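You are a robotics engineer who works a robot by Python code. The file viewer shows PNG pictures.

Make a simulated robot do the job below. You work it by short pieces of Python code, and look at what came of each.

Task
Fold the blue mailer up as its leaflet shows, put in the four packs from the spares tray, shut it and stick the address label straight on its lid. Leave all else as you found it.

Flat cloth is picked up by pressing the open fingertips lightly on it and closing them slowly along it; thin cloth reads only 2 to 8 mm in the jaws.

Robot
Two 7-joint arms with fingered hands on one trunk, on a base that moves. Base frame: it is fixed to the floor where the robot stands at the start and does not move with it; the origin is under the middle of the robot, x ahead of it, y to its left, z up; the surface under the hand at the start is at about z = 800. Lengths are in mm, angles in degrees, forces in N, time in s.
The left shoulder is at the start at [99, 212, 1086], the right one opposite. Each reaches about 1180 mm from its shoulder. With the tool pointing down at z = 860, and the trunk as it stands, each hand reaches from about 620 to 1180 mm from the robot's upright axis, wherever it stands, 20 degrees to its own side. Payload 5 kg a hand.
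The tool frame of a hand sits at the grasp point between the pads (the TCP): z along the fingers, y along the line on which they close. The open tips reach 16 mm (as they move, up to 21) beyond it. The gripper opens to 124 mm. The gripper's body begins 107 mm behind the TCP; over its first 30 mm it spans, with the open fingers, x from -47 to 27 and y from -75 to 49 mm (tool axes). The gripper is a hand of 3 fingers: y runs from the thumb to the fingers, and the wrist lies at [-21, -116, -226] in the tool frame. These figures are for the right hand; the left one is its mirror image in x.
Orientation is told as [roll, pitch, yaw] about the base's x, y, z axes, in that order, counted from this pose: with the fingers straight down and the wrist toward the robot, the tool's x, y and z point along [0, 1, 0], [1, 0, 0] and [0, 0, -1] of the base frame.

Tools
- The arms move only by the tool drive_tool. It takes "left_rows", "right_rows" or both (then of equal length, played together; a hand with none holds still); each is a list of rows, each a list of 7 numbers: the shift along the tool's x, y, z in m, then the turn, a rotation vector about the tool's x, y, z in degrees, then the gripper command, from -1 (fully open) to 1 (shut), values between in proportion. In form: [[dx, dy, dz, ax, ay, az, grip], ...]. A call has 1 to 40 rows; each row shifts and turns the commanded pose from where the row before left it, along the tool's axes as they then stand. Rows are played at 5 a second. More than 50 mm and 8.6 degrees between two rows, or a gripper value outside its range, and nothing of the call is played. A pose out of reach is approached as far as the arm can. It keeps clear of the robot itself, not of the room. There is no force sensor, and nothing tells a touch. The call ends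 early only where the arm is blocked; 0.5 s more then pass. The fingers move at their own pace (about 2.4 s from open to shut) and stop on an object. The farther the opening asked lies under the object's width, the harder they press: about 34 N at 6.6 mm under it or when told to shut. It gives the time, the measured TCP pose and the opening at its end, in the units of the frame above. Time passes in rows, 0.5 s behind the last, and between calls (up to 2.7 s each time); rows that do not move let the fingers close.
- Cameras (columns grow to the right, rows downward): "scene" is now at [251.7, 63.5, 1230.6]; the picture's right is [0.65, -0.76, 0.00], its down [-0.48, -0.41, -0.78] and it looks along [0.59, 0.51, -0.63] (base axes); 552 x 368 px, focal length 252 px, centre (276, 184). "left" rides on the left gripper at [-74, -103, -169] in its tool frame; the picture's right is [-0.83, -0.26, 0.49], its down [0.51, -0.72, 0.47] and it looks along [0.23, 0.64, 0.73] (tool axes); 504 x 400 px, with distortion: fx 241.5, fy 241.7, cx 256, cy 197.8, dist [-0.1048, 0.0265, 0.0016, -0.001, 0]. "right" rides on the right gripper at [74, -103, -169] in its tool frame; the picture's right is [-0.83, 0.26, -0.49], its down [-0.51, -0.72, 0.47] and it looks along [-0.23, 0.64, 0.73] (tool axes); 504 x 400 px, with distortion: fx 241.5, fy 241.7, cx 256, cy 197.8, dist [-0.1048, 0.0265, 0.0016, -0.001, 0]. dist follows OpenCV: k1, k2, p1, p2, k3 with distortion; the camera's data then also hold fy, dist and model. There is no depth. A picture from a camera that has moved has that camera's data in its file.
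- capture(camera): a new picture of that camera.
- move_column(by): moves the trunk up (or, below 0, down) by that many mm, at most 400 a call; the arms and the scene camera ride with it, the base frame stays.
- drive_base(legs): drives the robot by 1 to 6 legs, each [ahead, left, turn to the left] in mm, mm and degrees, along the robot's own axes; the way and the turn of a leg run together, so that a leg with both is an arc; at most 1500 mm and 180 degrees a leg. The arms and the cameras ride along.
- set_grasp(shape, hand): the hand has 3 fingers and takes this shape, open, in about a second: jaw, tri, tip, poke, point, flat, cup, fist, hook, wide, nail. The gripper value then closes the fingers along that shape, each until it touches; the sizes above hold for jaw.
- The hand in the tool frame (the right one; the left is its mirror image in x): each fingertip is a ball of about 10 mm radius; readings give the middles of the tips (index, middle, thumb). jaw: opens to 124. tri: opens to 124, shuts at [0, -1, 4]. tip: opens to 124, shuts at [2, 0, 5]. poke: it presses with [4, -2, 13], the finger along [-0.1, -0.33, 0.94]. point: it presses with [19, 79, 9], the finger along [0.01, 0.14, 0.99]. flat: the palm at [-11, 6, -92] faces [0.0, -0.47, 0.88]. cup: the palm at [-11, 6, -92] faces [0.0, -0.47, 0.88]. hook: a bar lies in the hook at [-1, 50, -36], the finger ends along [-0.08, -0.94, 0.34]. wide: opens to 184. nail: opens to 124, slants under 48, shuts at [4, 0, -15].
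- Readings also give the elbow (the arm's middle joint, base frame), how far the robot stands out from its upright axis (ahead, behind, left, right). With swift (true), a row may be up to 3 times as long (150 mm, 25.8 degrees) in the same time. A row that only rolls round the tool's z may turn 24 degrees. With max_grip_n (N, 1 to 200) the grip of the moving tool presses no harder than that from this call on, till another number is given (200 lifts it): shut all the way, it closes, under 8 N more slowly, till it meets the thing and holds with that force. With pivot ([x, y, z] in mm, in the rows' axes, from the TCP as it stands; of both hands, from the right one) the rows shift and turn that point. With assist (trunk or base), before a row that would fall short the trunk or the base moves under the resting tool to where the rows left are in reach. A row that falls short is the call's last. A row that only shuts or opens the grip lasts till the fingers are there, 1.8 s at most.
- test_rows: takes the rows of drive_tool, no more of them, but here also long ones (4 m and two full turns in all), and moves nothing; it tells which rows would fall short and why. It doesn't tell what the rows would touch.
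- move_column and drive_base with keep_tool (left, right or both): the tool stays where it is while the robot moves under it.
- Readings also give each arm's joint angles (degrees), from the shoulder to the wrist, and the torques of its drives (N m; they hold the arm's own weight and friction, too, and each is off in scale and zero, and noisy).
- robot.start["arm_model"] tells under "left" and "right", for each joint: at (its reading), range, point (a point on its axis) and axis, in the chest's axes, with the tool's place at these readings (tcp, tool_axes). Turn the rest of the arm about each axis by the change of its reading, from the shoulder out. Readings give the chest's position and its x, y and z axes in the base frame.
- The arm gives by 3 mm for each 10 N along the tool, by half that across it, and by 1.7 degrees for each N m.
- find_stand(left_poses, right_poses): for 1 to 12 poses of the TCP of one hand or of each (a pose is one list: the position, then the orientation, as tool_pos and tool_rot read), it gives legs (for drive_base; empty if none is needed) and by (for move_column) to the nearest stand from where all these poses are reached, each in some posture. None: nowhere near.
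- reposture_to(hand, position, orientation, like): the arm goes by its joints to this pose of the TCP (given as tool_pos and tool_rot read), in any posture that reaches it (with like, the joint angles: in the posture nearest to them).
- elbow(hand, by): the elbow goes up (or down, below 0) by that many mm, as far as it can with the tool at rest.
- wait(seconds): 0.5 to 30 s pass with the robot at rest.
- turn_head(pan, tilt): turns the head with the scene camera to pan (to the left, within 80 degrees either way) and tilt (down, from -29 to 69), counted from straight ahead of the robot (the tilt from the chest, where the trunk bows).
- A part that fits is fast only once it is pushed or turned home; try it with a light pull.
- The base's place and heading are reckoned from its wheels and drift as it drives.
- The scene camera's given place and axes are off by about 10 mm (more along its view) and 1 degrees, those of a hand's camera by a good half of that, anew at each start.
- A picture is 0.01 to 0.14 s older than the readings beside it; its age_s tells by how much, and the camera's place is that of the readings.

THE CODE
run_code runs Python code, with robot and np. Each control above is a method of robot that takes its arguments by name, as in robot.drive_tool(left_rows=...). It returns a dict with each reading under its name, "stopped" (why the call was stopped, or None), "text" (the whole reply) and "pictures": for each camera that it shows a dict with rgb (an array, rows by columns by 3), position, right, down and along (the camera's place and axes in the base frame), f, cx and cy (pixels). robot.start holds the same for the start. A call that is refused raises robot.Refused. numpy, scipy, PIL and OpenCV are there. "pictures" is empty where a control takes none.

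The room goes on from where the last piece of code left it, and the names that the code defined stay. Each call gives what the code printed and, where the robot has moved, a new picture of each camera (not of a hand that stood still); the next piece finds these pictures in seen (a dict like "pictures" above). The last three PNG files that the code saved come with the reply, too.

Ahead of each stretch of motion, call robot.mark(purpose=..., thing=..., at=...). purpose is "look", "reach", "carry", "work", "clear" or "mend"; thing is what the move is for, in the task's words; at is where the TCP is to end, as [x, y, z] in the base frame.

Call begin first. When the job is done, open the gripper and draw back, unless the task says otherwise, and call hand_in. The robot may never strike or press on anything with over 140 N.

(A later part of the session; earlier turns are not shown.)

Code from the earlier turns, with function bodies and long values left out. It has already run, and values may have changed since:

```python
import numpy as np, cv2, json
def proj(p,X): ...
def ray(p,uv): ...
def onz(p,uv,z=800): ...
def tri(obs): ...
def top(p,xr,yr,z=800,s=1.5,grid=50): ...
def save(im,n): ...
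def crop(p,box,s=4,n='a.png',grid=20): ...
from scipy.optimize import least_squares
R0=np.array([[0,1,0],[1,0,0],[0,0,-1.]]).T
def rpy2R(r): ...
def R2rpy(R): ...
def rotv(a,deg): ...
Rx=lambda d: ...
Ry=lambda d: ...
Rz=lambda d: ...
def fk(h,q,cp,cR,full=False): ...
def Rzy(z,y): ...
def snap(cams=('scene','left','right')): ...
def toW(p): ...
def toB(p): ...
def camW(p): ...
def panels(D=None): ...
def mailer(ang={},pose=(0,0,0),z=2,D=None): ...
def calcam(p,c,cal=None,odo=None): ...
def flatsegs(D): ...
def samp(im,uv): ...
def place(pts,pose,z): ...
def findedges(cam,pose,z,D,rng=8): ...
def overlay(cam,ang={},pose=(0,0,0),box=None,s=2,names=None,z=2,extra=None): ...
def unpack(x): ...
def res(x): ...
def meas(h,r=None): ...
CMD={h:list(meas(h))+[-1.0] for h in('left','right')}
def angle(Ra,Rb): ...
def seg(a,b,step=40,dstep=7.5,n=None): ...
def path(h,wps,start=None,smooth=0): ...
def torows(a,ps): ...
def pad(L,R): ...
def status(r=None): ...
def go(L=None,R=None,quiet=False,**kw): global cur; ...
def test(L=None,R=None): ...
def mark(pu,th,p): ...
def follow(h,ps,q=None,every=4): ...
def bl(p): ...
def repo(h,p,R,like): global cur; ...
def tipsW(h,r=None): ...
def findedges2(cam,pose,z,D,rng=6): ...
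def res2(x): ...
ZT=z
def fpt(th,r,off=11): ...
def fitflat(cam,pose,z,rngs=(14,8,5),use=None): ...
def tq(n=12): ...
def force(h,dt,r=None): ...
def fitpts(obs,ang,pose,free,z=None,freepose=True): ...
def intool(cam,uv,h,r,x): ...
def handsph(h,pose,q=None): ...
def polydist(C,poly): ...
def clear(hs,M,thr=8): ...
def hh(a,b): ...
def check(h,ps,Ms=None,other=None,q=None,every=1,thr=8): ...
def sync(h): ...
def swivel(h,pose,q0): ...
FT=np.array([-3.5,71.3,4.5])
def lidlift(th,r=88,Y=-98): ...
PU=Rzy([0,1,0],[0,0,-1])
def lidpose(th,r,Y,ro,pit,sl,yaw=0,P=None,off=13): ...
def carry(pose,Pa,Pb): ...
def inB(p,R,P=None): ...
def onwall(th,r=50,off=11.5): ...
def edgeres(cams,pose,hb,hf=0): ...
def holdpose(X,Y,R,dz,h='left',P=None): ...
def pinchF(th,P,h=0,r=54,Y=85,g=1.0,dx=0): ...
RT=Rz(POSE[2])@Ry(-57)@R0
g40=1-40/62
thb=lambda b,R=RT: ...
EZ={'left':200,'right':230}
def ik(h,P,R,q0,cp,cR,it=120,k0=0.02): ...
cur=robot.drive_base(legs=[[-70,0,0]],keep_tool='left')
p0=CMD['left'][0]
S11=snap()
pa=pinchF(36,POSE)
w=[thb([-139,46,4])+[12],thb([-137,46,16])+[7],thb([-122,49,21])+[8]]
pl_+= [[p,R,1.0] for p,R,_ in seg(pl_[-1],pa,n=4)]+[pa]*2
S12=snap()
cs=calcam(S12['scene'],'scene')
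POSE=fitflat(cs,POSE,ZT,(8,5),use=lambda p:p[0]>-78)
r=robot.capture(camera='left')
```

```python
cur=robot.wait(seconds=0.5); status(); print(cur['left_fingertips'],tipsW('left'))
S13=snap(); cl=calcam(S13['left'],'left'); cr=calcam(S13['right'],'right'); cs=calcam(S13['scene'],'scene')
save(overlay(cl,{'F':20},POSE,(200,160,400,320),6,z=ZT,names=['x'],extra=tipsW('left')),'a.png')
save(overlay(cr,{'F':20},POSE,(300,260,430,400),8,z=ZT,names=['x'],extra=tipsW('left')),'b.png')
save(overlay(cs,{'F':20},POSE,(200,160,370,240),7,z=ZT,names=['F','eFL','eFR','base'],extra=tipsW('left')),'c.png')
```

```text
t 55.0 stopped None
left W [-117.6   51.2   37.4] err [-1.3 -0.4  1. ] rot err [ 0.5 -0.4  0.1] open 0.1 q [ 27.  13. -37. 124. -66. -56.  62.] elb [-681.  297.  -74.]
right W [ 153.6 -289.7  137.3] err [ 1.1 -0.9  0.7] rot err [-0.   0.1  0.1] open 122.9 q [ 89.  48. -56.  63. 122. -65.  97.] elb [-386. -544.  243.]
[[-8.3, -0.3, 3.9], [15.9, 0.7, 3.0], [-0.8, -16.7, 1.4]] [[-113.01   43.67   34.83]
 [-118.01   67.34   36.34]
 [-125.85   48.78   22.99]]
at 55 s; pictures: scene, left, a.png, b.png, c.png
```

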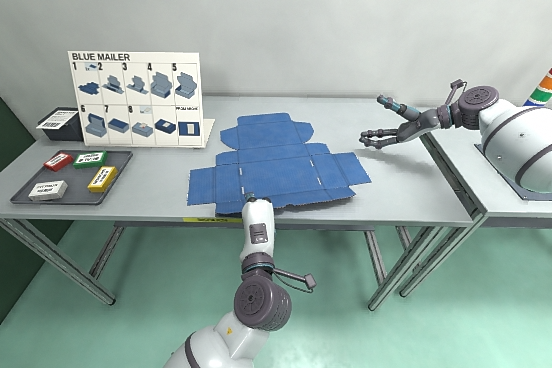

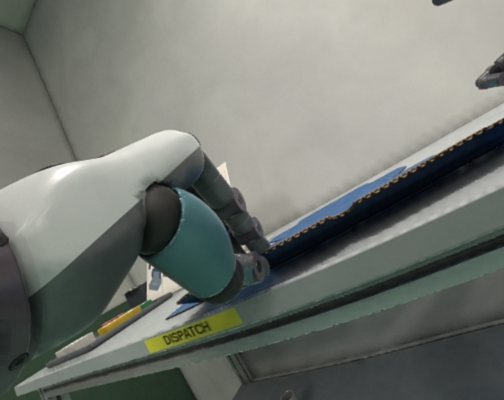

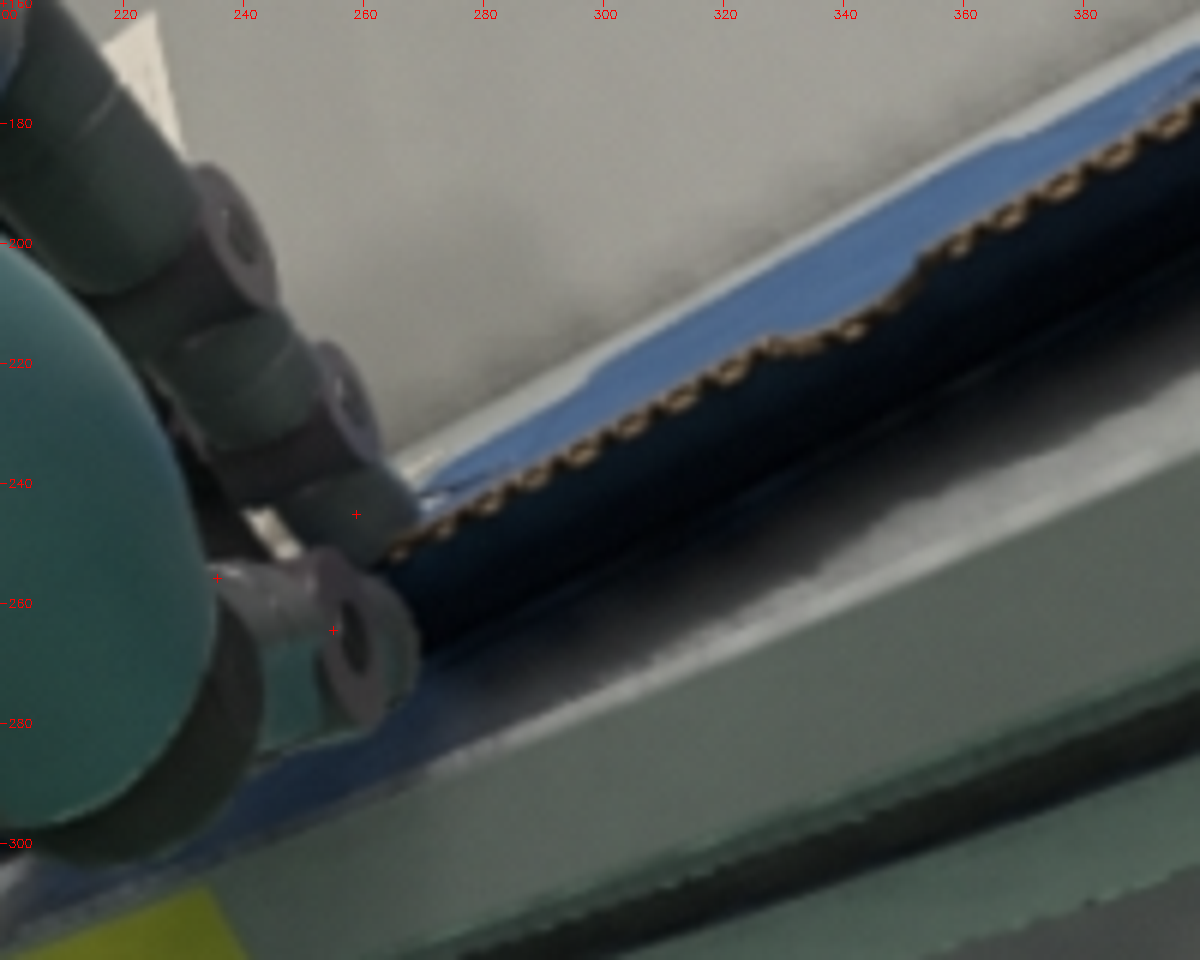

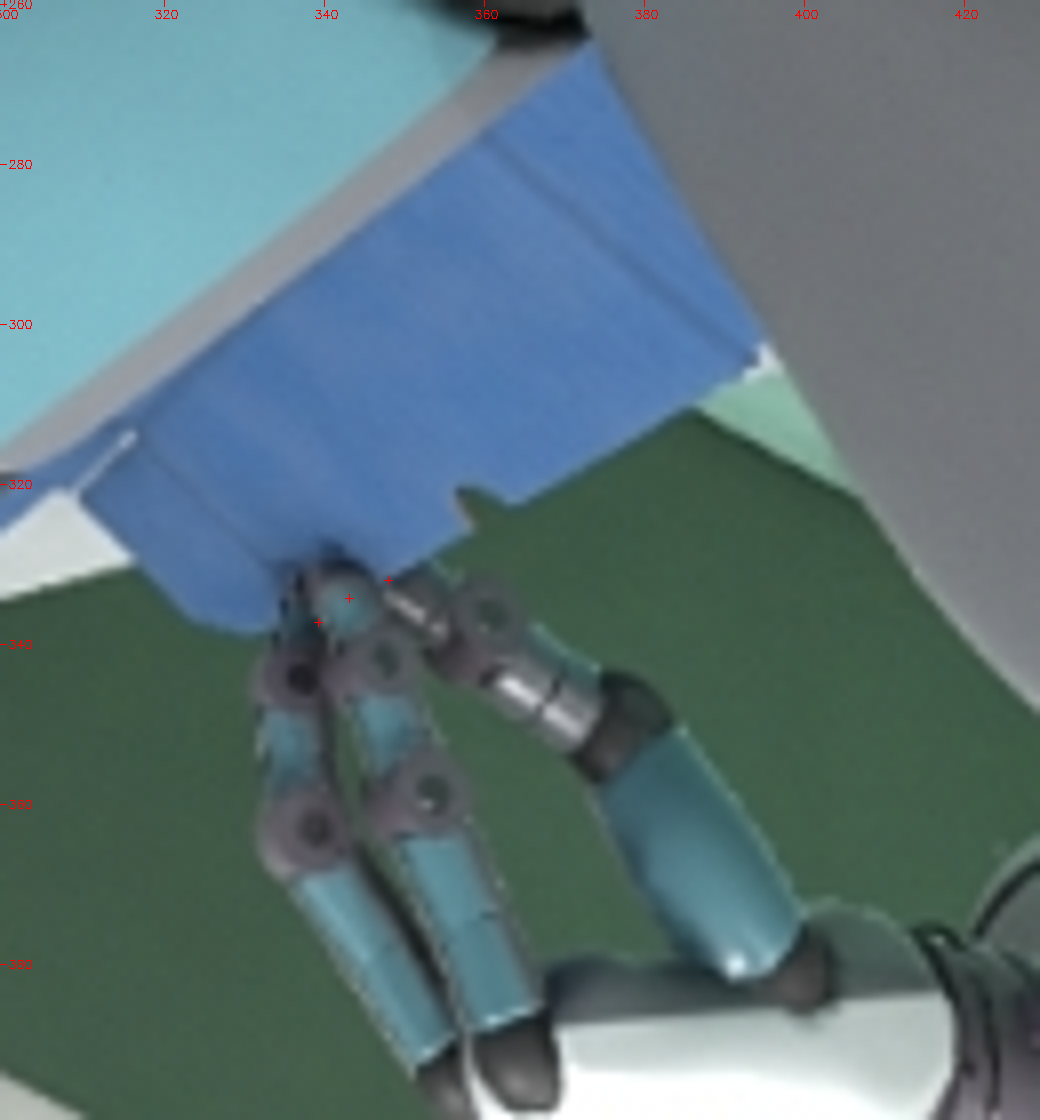

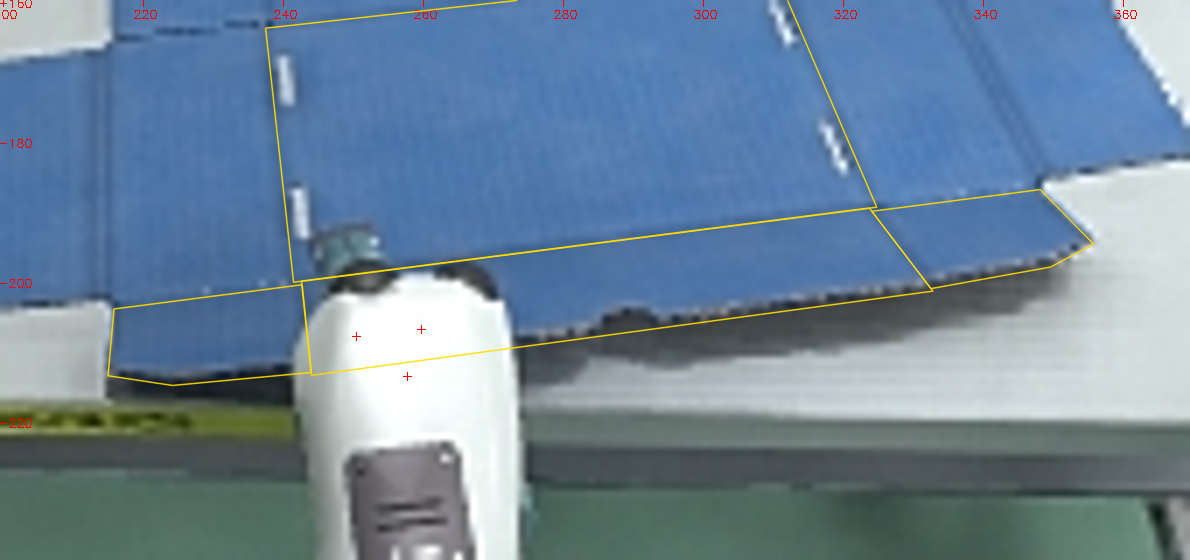

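```python
POSE=np.array([38,-6.2,10.9])
Rb=Rz(-8)@Rx(-27)@PU
hb=np.array([-5,-35,0.]); pb=inB(hb,np.eye(3))[0]
top_=lambda z:pb+[0,0,z]-Rb@FT
pr_=path('right',[(top_(55)+[25,-80,0],Rb,-1,35,6),(top_(26),Rb,-1,25),(top_(10),Rb,-1,5)],smooth=1)
EZ['left']=-70
check('right',pr_,mailer({'F':22},POSE)[0],handsph('left',CMD['left'],cur['left_joint angles']),every=2)
mark('mend','blue mailer: hold the floor panel',pr_[-1][0])
go(R=pr_); print(tipsW('right'),cur['right_joint torques'])
```

```text
0 [ 87.  47. -52.  69. 113. -66. 105.]  49  | hands mid/idx:365
2 [ 88.  46. -52.  77. 101. -70. 118.]  45  | hands mid/idx:312
4 [ 89.  42. -53.  83.  91. -77. 129.]  38  | hands mid/idx:260
6 [ 91.  38. -55.  86.  84. -84. 137.]  31  | hands mid/idx:210
8 [ 92.  36. -58.  88.  83. -82. 142.]  30  | hands mid/idx:172
10 [ 93.  35. -62.  89.  82. -79. 145.]  27  | hands mid/idx:142
12 [ 93.  35. -63.  89.  82. -78. 145.]  27 base/idx:5 base/mid:4 table/mid:7 | hands mid/idx:139
14 [ 93.  35. -64.  89.  83. -77. 145.]  27 base/idx:-3 base/mid:-4 table/mid:-1 | hands mid/idx:141
t 58.4 stopped None
left W [-117.1   51.3   37.1] err [-0.8 -0.2  0.7] rot err [ 0.5 -0.4  0.2] open 0.1 q [ 27.  13. -37. 124. -66. -56.  62.] elb [-681.  297.  -74.]
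right W [ 47.  -14.2  77.3] err [-0.1 -0.2  1.7] rot err [-0.2 -0.2 -0. ] open 121.0 q [102.  38. -78.  90.  90. -69. 146.] elb [-305. -475.  284.]
[[ 53.24 -42.46  13.82]
 [ 29.04 -39.42  11.89]
 [ 51.46  20.68 139.97]] [39.37, 1.14, 14.69, 6.93, 0.02, 0.39, 0.02]
at 58 s; pictures: scene, right
```

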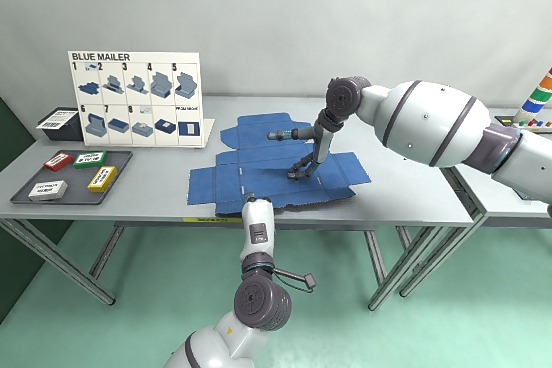

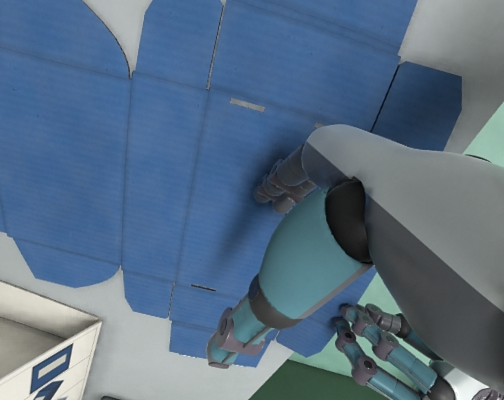

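```python
def fball(r,pol,tilt,yt,g):
    R=Ry(-tilt)@R0; t=np.radians(pol)
    return inB(np.array([-79.3-r*np.cos(t),85,2+r*np.sin(t)])-R@[0,yt,3],R)+[g]
g45=1-45/62
pl_=[list(CMD['left'])]*3+[fball(72,22,54,-16.7,1),fball(71,28,53,-16.7,1),fball(70,33,52,-17,g45),fball(69,37,50,-21,g45),fball(67,39,48,-26,g45),fball(65,40,46,-31,g45),fball(61,40,44,-33,g45),fball(56,39,42,-33,g45),fball(51,38,40,-33,g45)]
pl_+=[fball(51,38,40,y,1) for y in(-31,-27,-23,-19,-16,-14,-13,-13,-13)]
pr_=path('right',[(CMD['right'][0]+[0,0,-5],None,None,2.5)])
mark('mend','blue mailer: pinch the front wall',pl_[-1][0])
go(L=pl_,R=pr_); print(cur['left_fingertips'],tipsW('left'))
S14=snap(); cl=calcam(S14['left'],'left'); cr=calcam(S14['right'],'right'); cs=calcam(S14['scene'],'scene')
POSE=fitflat(cs,POSE,ZT,(8,5),use=lambda p:p[0]>-78)
save(overlay(cl,{'F':50},POSE,(140,100,504,400),3,z=ZT,names=['F','eFL','eFR','base'],extra=tipsW('left')),'a.png')
save(overlay(cr,{'F':50},POSE,(280,260,430,400),7,z=ZT,names=['F','eFL','eFR','base'],extra=tipsW('left')),'b.png')
```

```text
t 63.3 stopped None
left W [-90.   54.6  47. ] err [-2.5 -1.6  2.9] rot err [ 0.5 -0.6 -0.1] open 0.9 q [ 36.  13. -36. 126. -43. -69.  48.] elb [-611.  301.  -63.]
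right W [ 47.5 -14.2  75.6] err [ 0.4 -0.3  5. ] rot err [-1.   0.2  0.2] open 120.7 q [102.  37. -78.  89.  90. -70. 146.] elb [-302. -472.  286.]
[[-7.6, -3.8, 2.4], [14.1, -4.6, 1.1], [0.2, -21.3, 2.4]] [[ -89.87   46.89   42.65]
 [ -95.37   67.93   43.26]
 [-104.38   52.14   31.29]]
fit 110 [39.63 -6.15 10.58] 0.7734514256482115
at 63 s; pictures: scene, left, a.png, b.png
```

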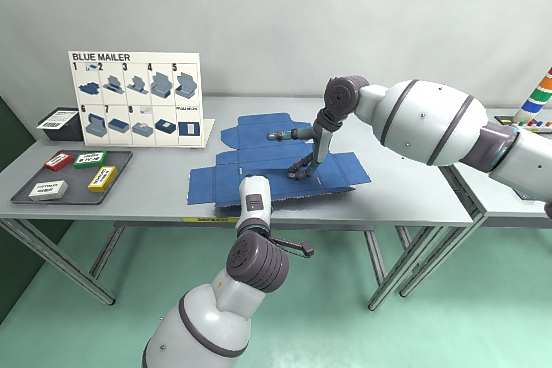

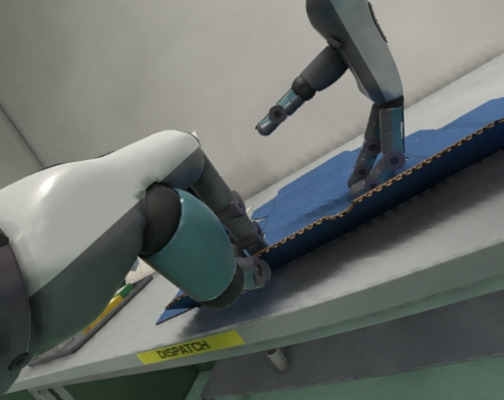

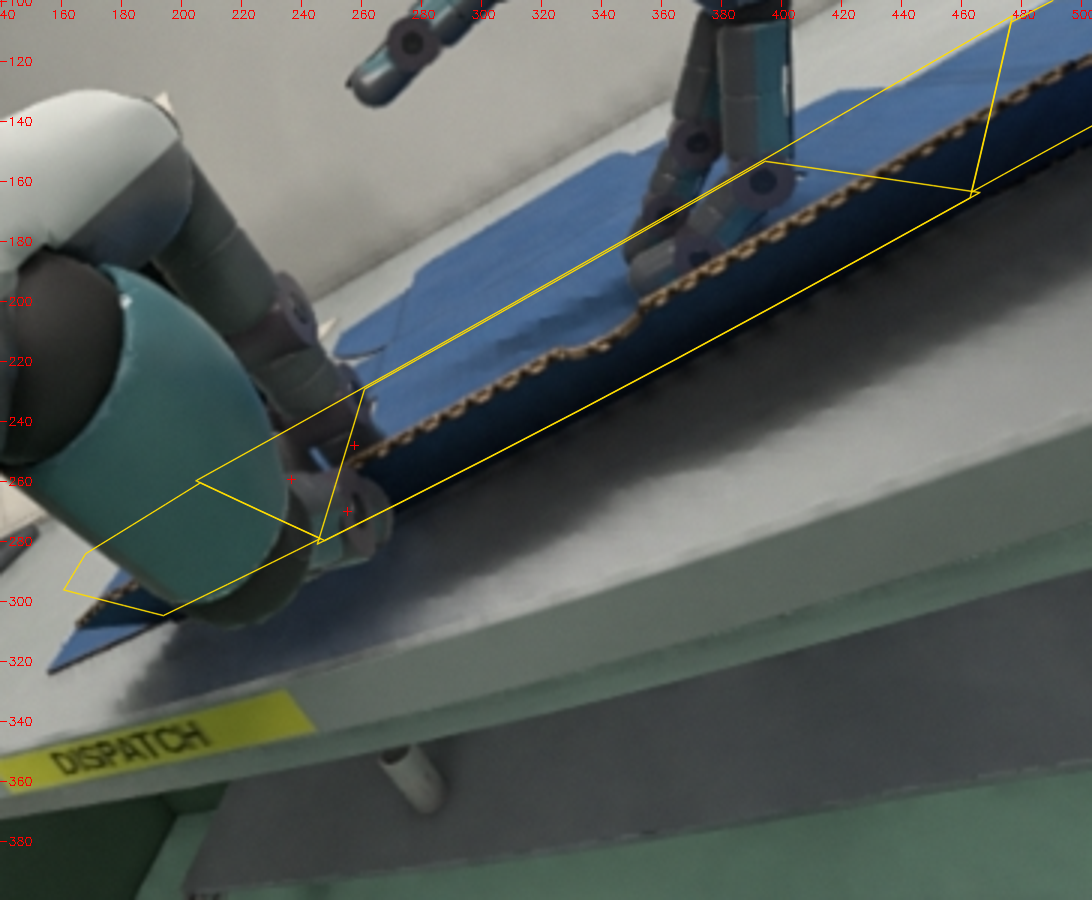

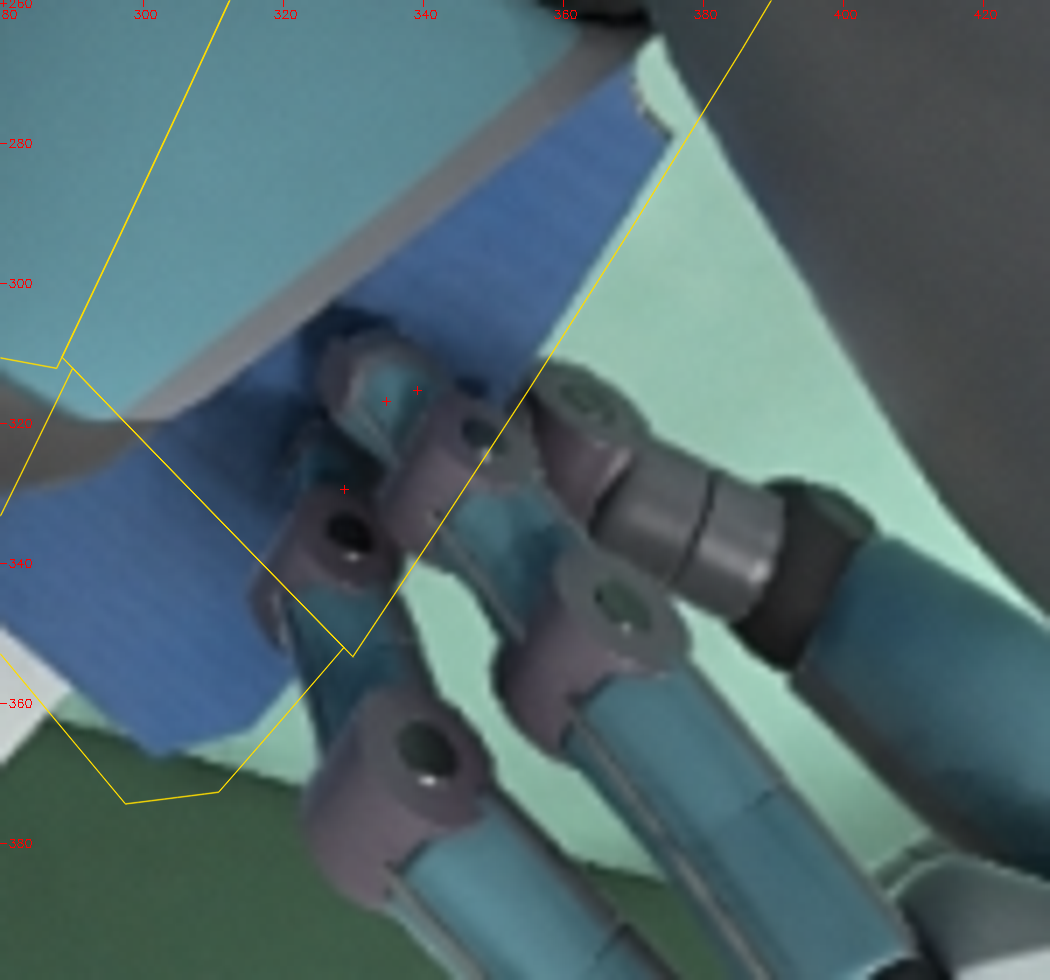

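```python
PT=np.array([0,-12,2.])   # pinch point in the left tool frame
def pin(p,tilt,yaw):
    R=Rz(yaw)@Ry(-tilt)@R0; return [np.array(p,float)-R@PT,R,1.0]
print(CMD['left'][0]+CMD['left'][1]@PT)
Rw=Rz(-8)@Rx(2)@PU
pr_=path('right',[(CMD['right'][0]+[5,-15,40],None,-1,14),(np.array([130,-200,75])-Rw@FT,Rz(-8)@Rx(-10)@PU,-1,35),(np.array([155,-270,45])-Rw@FT,Rw,-1,25)],smooth=2)
pl_=[list(CMD['left'])]*7+path('left',[pin([-100,57,60],52,8)+[10,4],pin([-108,70,100],70,3)+[12,4],pin([-113,77,130],82,0)+[10,4]],smooth=1)
test(L=pl_,R=pr_)
check('right',pr_,mailer({'F':36},POSE)[0],every=3)
mark('carry','blue mailer: lift its front',pl_[-1][0])
go(L=pl_,R=pr_); print(cur['left_fingertips'])
S15=snap()
```

```text
[-95.28  54.7   34.81]
20 rows: every row is in reach
left fingertips at the last pose, as now bent (base frame): [[498.0, 144.0, 938.0], [490.0, 164.0, 938.0], [493.0, 151.0, 921.0]]
right fingertips at the last pose, as now bent (base frame): [[872.0, -86.0, 851.0], [850.0, -90.0, 847.0], [866.0, -95.0, 988.0]]
0 [ 93.  35. -64.  89.  83. -77. 145.]  27 base/idx:2 base/mid:1 table/mid:4
3 [ 93.  36. -59.  88.  84. -81. 143.]  29 
6 [ 91.  39. -53.  81.  91. -80. 130.]  35 
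9 [ 90.  40. -48.  69.  99. -81. 116.]  34 
12 [ 90.  39. -47.  56. 109. -82. 102.]  33 
13 [ 90.  39. -47.  50. 112. -83.  97.]  32 
t 68.5 stopped None
left W [-113.1   76.9  142.1] err [ 0.2 -0.1 -0.1] rot err [ 0.7 -0.1  0.3] open 0.2 q [ 30.  26. -37. 125. -93. -44.  94.] elb [-661.  402.  -38.]
right W [ 157.6 -276.9  117.7] err [0.1 0.5 1.6] rot err [-0.2  0.1 -0.1] open 118.4 q [ 94.  41. -58.  51. 121. -79.  96.] elb [-342. -500.  248.]
[[-7.8, -3.1, 3.3], [14.7, -2.8, 2.1], [-2.4, -19.4, 3.0]]
at 68 s; pictures: scene, right, left
```

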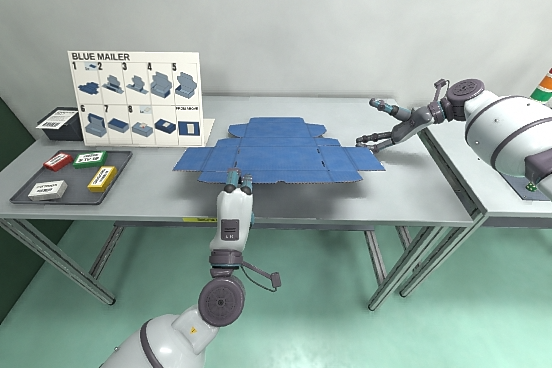

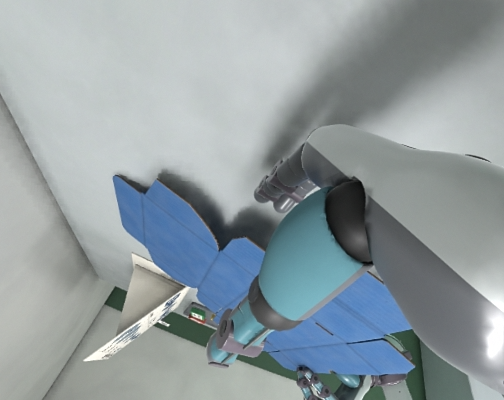

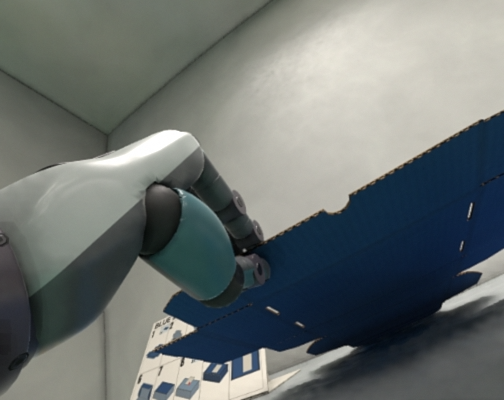

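```python
def mailer(ang={},pose=(0,0,0),z=2,D=None):
    P=panels(D); T={}; out={}
    for n,(par,pt,ax,poly) in P.items():
        if par is None: R=Rz(pose[2])@Ry(ang.get('pitch',0)+1e-9)@Rx(ang.get('roll',0)+1e-9); t=np.array([pose[0],pose[1],z+ang.get('h',0)],float)
        else:
            Rp,tp=T[par]; Ri=rotv(ax,ang.get(n,0)); p=np.array([pt[0],pt[1],0.])
            R=Rp@Ri; t=tp+Rp@(p-Ri@p)
        T[n]=(R,t); out[n]=np.c_[np.array(poly,float),np.zeros(len(poly))]@R.T+t
    return out,T
def rayhit(o,X,poly):
    n=np.cross(poly[1]-poly[0],poly[2]-poly[1]); n/=np.linalg.norm(n); d=X-o; t=((poly[0]-o)@n)/(d@n+1e-12); H=o+d*t[:,None]; ins=np.ones(len(X),bool)
    for a,b in zip(poly,np.roll(poly,-1,0)): ins&=(np.cross(b-a,H-a)@n>=0)
    return ins&(t>0)&((1-t)*np.linalg.norm(d,axis=1)>5)
def edgepts(M,idx=None):
    if idx is None:
        idx=[]
        for n,pl in M.items():
            if n[0]=='s': continue
            for i in range(len(pl)):
                L=np.linalg.norm(pl[(i+1)%len(pl)]-pl[i]); k=int(L/11)
                for u in (np.arange(k)+.5)/max(k,1): idx.append((n,i,u))
    A=np.array([M[n][i] for n,i,u in idx]); B=np.array([M[n][(i+1)%len(M[n])] for n,i,u in idx]); U=np.array([u for _,_,u in idx])[:,None]
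    return A*(1-U)+B*U,(B-A)/np.linalg.norm(B-A,axis=1,keepdims=True),idx
def bluefield(cam):
    im=cam['rgb'].astype(np.float32); r,g,b=im[...,0],im[...,1],im[...,2]
    return np.clip(((b-r)/(b+12)-.22)/.15,0,1)*np.clip(((b-g)/(b+12)-.12)/.08,0,1),np.log(b+15)
def autofit(cams,ang,pose,free,fp=True,rngs=(7,4,2.5),z=2,pri=0.02,only=None):
    ang=dict(ang); x=np.r_[pose,[ang.get(k,0) for k in free]].astype(float); xi=x.copy()
    def un(x):
        A=dict(ang); A.update(zip(free,[float(v) for v in x[3:]])); return A,(x[:3] if fp else np.array(pose,float))
    hs=[handsph(h,list(meas(h))+[1-cur[h+'_opening']/62],cur[h+'_joint angles']) for h in CMD]
    C=np.concatenate([a[0] for a in hs]); rr=np.concatenate([a[1] for a in hs])
    for rng in rngs:
        A,ps=un(x); M,_=mailer(A,ps,z); X,Tg,idx=edgepts(M); ob=[]
        for cam in cams:
            o=cam['position']; vis=np.ones(len(X),bool)
            for pl in M.values(): vis&=~rayhit(o,X,pl)
            if only: vis&=np.array([n in only for n,_,_ in idx])
            d=X-o; L=np.linalg.norm(d,axis=1); d/=L[:,None]; far=np.linalg.norm(C-o,axis=1)>rr+22
            t=d@(C[far]-o).T; dist=np.sqrt(np.maximum(((C[far]-o)**2).sum(1)[None]-t**2,0)); vis&=~((dist<rr[far]+4)&(t>0)&(t<L[:,None])).any(1)
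            vis&=(d@cam['along']>.55)
            u0=proj(cam,X); tt=proj(cam,X+Tg)-u0; tt/=np.linalg.norm(tt,axis=1,keepdims=True)+1e-9; nn=np.c_[tt[:,1],-tt[:,0]]
            H_,W_=cam['rgb'].shape[:2]; vis&=(u0.min(1)>rng+4)&(u0[:,0]<W_-rng-5)&(u0[:,1]<H_-rng-5)
            I=np.where(vis)[0]
            if not len(I): continue
            bf,lg=bluefield(cam); off=np.arange(-rng-2,rng+2.01,.25)
            G=u0[I,None]+off[None,:,None]*nn[I,None]
            b_=np.mean([samp(bf,G+k*tt[I,None]) for k in(-1,0,1)],0); l_=np.mean([samp(lg,G+k*tt[I,None]) for k in(-1,0,1)],0)
            g=abs(b_[:,8:]-b_[:,:-8])*.6+np.minimum(abs(l_[:,8:]-l_[:,:-8]),.6)*np.maximum(b_[:,8:],b_[:,:-8]); oo=off[4:-4]
            g=cv2.blur(g,(3,1)); k=(g*np.exp(-(oo/rng)**2*.7)).argmax(1); ok=(g[np.arange(len(I)),k]>.2)&(abs(oo[k])<rng)
            ob.append((cam,I[ok],u0[I[ok]]+oo[k[ok],None]*nn[I[ok]],nn[I[ok]]))
        def f(x):
            A,ps=un(x); X=edgepts(mailer(A,ps,z)[0],idx)[0]
            return np.concatenate([((proj(cam,X[I])-U)*N).sum(1) for cam,I,U,N in ob]+[(x-xi)*pri])
        s=least_squares(f,x,loss='cauchy',f_scale=max(.8,rng/4),max_nfev=12); x=s.x
    A,ps=un(x); print('n',[len(o[1]) for o in ob],'med',np.median(abs(s.fun)).round(2),ps,{k:round(A[k],1) for k in free}); return A,ps
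def cams(S): return [calcam(S[c],c) for c in S]
C15=cams(S15)
A,ps=autofit(C15,{'F':20,'pitch':20,'h':95,'B':4,'lid':2,'T':5},[12,-8,0],['F','pitch','roll','h','B','lid','T','oL','oR'],rngs=(12,8,5,3))
save(overlay(C15[0],A,ps,(160,100,410,210),5),'a.png'); save(overlay(C15[2],A,ps,(90,150,430,400),3),'b.png'); save(overlay(C15[1],A,ps,(130,100,504,400),3),'c.png')
M,_=mailer(A,ps); print(M['B'],M['eBR'],M['iR'],tipsW('right'))
```

```text
n [211, 141, 171] med 0.49 [21.58 -4.86  1.61] {'F': 7.3, 'pitch': 12.9, 'roll': 0.0, 'h': 92.2, 'B': -6.2, 'lid': 5.9, 'T': -1.1, 'oL': -1.9, 'oR': -1.8}
[[ 102.25 -122.47   76.54]
 [ 170.81 -120.54   52.8 ]
 [ 164.08  119.02   52.81]
 [  95.52  117.09   76.55]] [[ 105.08 -122.39   75.55]
 [ 107.18 -197.14   75.55]
 [ 154.96 -195.8    59.01]
 [ 166.57 -171.47   54.75]
 [ 168.92 -120.59   53.45]] [[ -46.68 -209.83  108.64]
 [ 100.14 -205.7    75.04]
 [ 101.   -276.63   73.06]
 [ -44.53 -280.71  106.37]] [[ 166.59 -271.54   48.87]
 [ 142.85 -267.25   45.71]
 [ 157.46 -276.52  189.55]]
at 68 s; pictures: a.png, b.png, c.png
```

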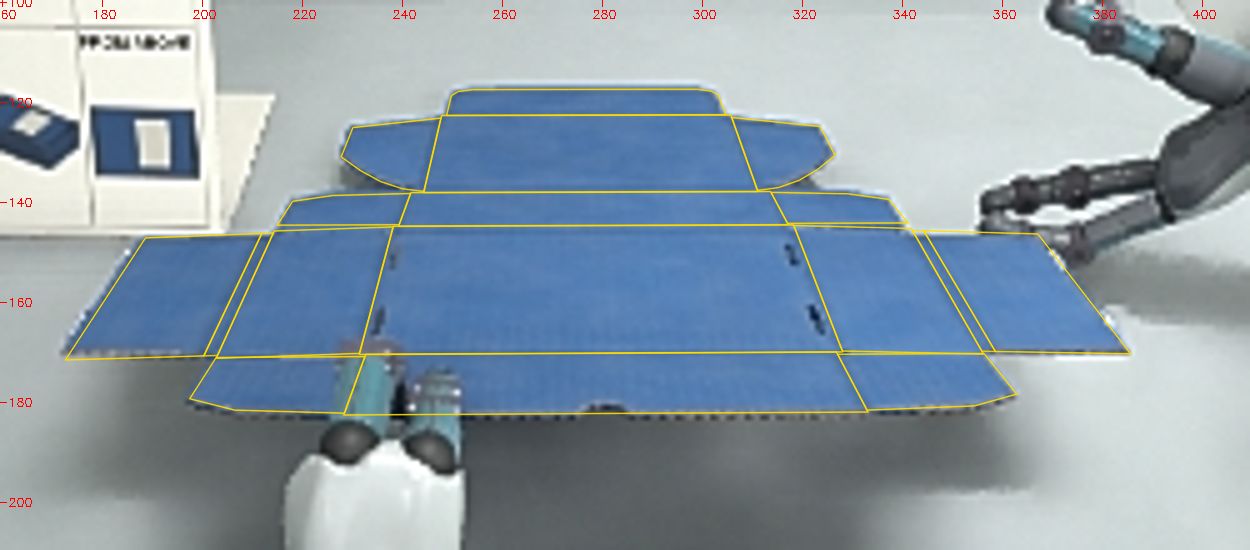

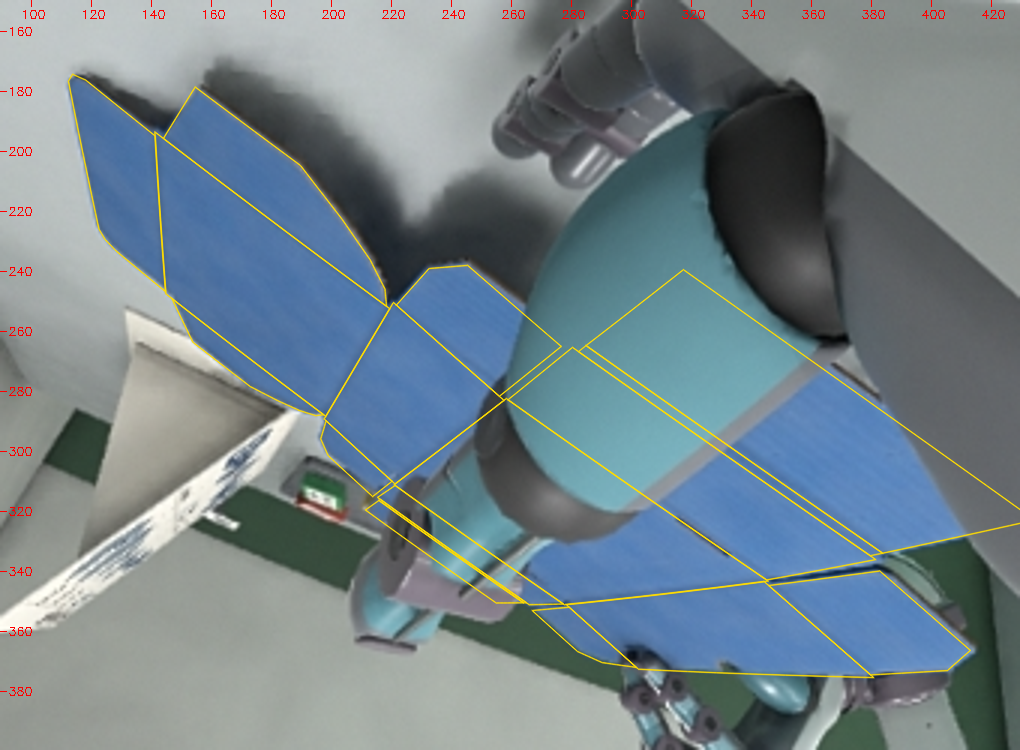

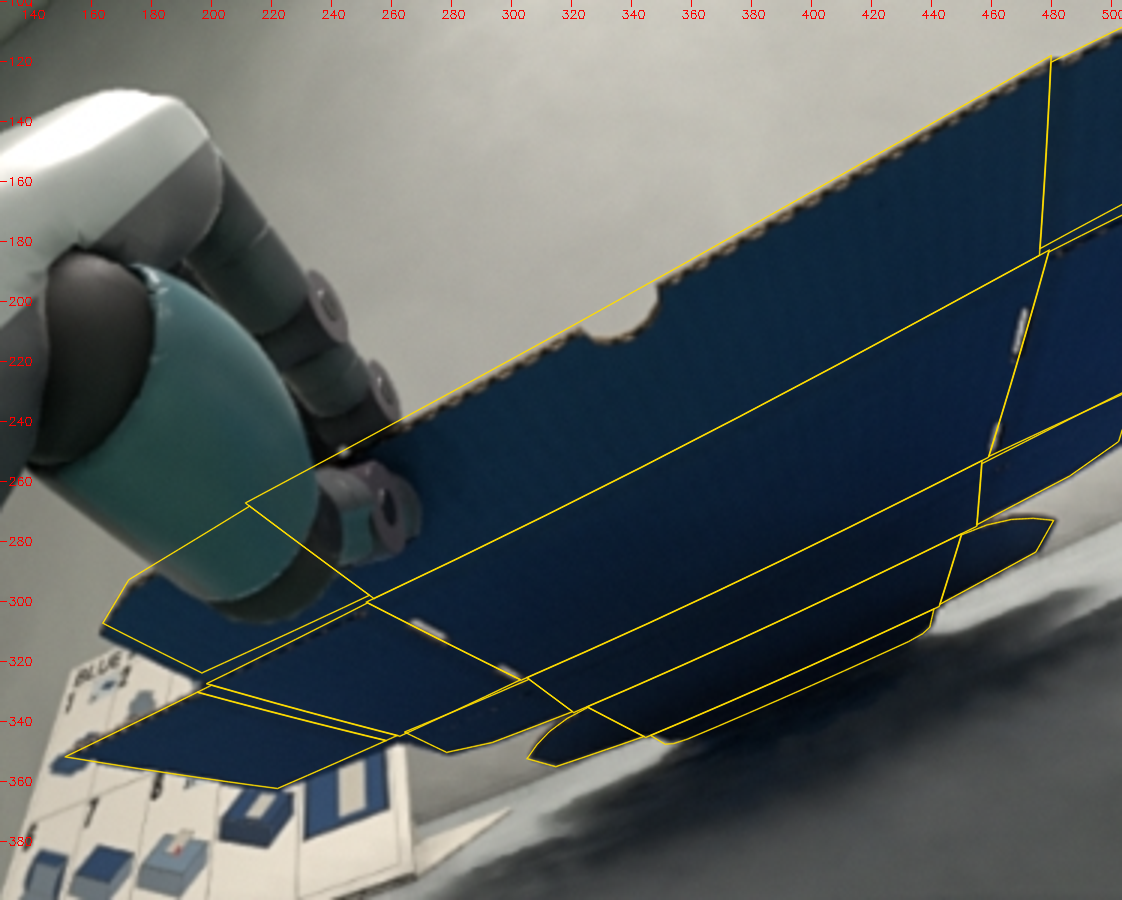

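```python
P1=np.array([12,-6,0.])
Ri=Rz(-3)@Rx(2)@PU
pr_=path('right',[(np.array([163,-225,26])-Ri@FT,Ri,-1,25),(np.array([163,-106,24])-Ri@FT,Ri,-1,30)],smooth=1)
def pinw(thw,lag,h=0,P=None):
    P=P1 if P is None else P; t=np.radians(thw)
    return pin(inB([-79.3-56*np.cos(t),83,2.5+h+56*np.sin(t)],np.eye(3),P)[0],90-thw-lag,P[2])
pl_=[list(CMD['left'])]*(len(pr_)+1)+path('left',[pinw(25,0,55)+[14,5],pinw(45,8,8)+[14,5]]+[pinw(t,12,1)+[14,7] for t in(60,74,88,100,108,114)],smooth=1)
M,_=mailer(A,ps); EZ['right']=250
check('right',pr_,M,every=2)
test(L=pl_,R=pr_); print(len(pl_))
```

```text
0 [ 95.  38. -59.  47. 121. -80.  94.]  35 
2 [ 96.  35. -62.  47. 122. -79.  93.]  36 table/mid:6
4 [ 97.  34. -66.  52. 123. -73.  97.]  41 eBR/idx:5 table/mid:5
5 [ 97.  33. -68.  53. 124. -71.  98.]  40 eBR/idx:-4 eBR/mid:-2 eBR/palm1:6 eBR/palm2:1 dR/idx:5 table/mid:4
29 rows: every row is in reach
left fingertips at the last pose, as now bent (base frame): [[568.0, 169.0, 849.0], [561.0, 191.0, 850.0], [553.0, 171.0, 860.0]]
right fingertips at the last pose, as now bent (base frame): [[826.0, 73.0, 827.0], [803.0, 67.0, 824.0], [821.0, 63.0, 967.0]]
29
at 68 s; pictures: scene
```

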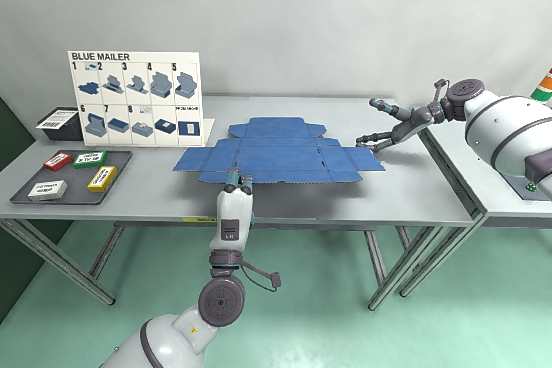

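```python
mark('work','blue mailer: fold the front wall up',pl_[-1][0])
go(L=pl_,R=pr_); print(cur['left_fingertips'],tipsW('left'))
S16=snap(); C16=cams(S16)
A,ps=autofit(C16,{'F':110,'pitch':-5,'h':7,'B':12,'lid':-8,'T':0},P1,['F','pitch','h','B','lid','T'],rngs=(12,8,5,3))
save(overlay(C16[0],A,ps,(160,90,410,220),5),'a.png'); save(overlay(C16[2],A,ps,None,2),'b.png'); save(overlay(C16[1],A,ps,None,2),'c.png')
```

```text
t 74.8 stopped None
left W [-33.1  76.2  51.4] err [ 0.5 -0.8  2.2] rot err [ 0.2 -0.6 -0.5] open 0.3 q [  80.   20.  -40.   89.   46. -115.   41.] elb [-315.  348.  128.]
right W [ 166.3 -112.6   94.9] err [ 0.1  0.6 -0.2] rot err [ 0.3  0.1 -0.1] open 117.0 q [ 95.  32. -62.  53. 119. -73. 100.] elb [-298. -437.  235.]
[[-7.8, -6.5, 1.7], [14.6, -5.9, -0.2], [0.1, -21.8, 2.9]] [[-39.49  68.49  53.75]
 [-37.72  90.87  55.04]
 [-52.59  76.46  61.66]]
n [199, 98, 84] med 0.68 [15.17 -3.04  3.01] {'F': 105.9, 'pitch': -6.4, 'h': 16.2, 'B': -0.1, 'lid': 2.0, 'T': 8.3}
at 75 s; pictures: scene, right, left, a.png, b.png, c.png
```

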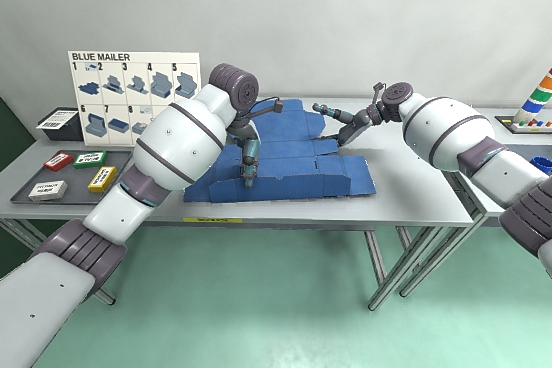

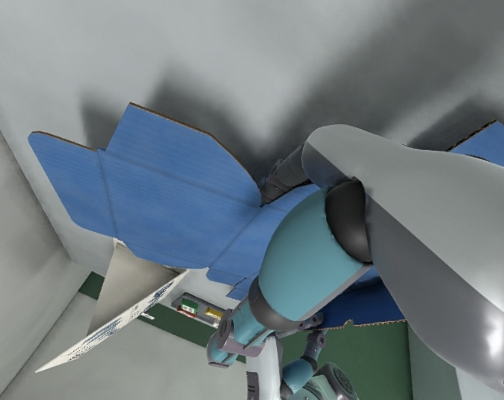

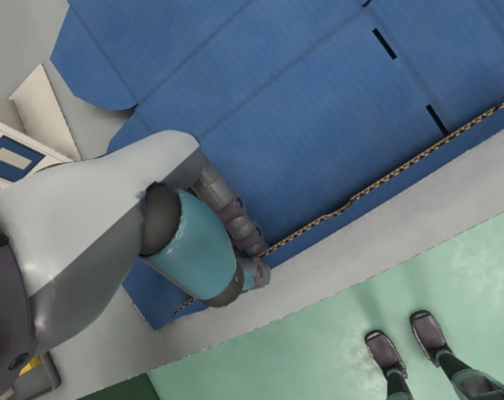

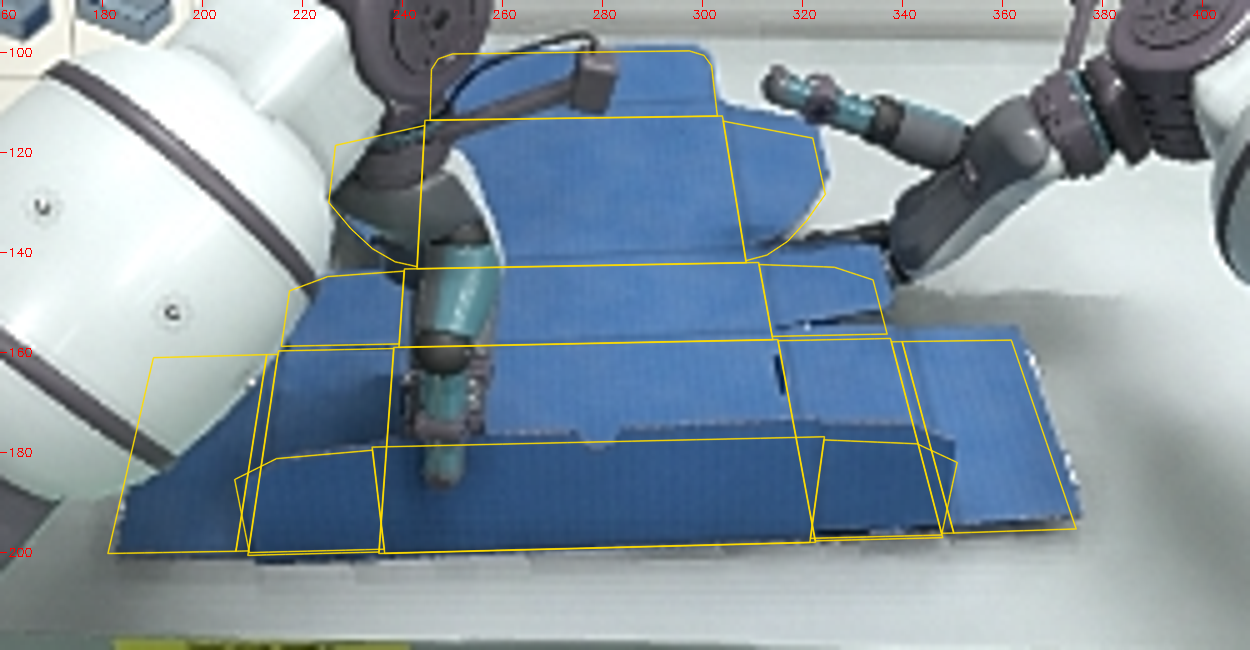

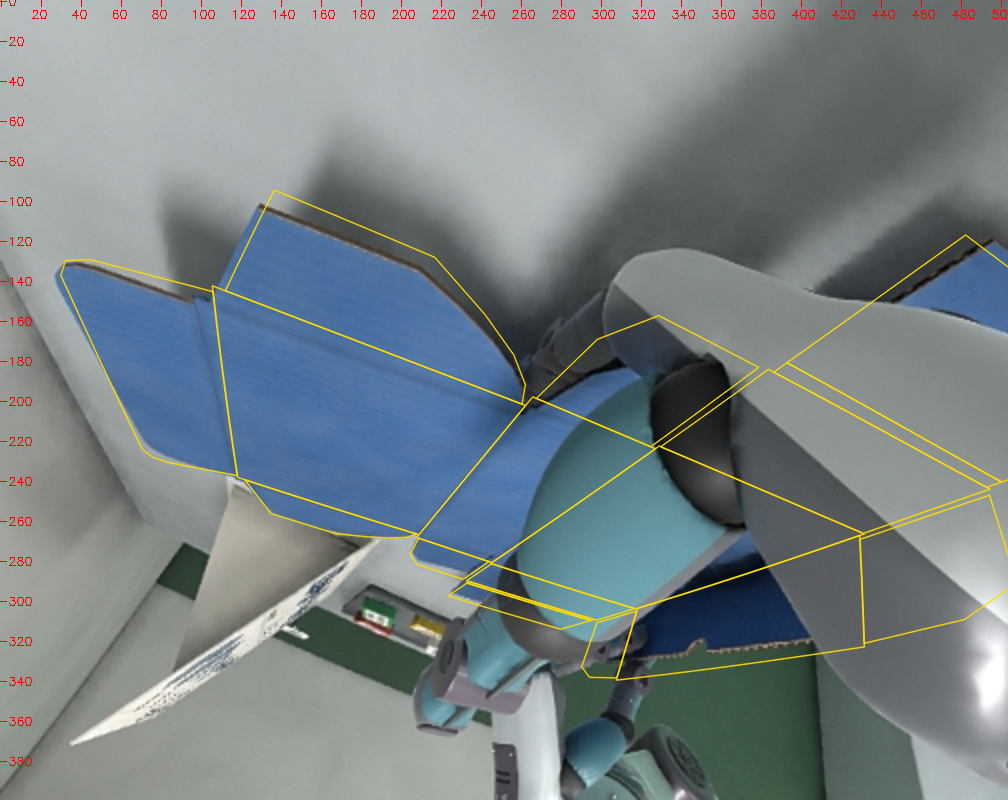

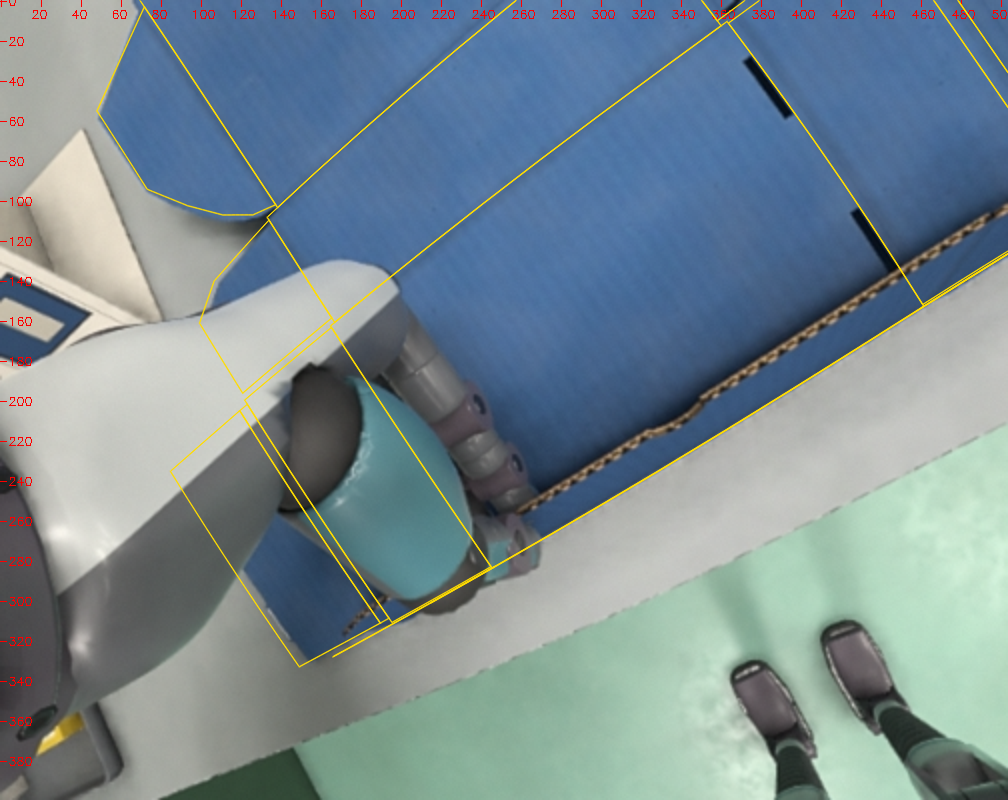

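```python
A,ps=autofit(C16,{'F':113,'pitch':-8,'roll':-1.5,'h':16,'B':2,'lid':0,'T':0,'eBR':15},[15,-3,3],['F','pitch','roll','h','B','lid','T','eBR'],rngs=(8,6,4,3))
save(overlay(C16[0],A,ps,(160,90,410,220),5),'a.png'); save(overlay(C16[2],A,ps,None,2),'b.png'); save(overlay(C16[1],A,ps,None,2),'c.png')
print(mailer(A,ps)[0]['base'])
```

```text
n [213, 79, 109] med 0.32 [14.92 -4.61  3.51] {'F': 115.9, 'pitch': -7.7, 'roll': -2.2, 'h': 17.2, 'B': -0.9, 'lid': 2.3, 'T': 1.4, 'eBR': 12.9}
[[ -56.63 -132.21   13.16]
 [ 100.31 -122.57   34.47]
 [  86.47  123.     25.31]
 [ -70.47  113.36    4.  ]]
at 75 s; pictures: a.png, b.png, c.png
```

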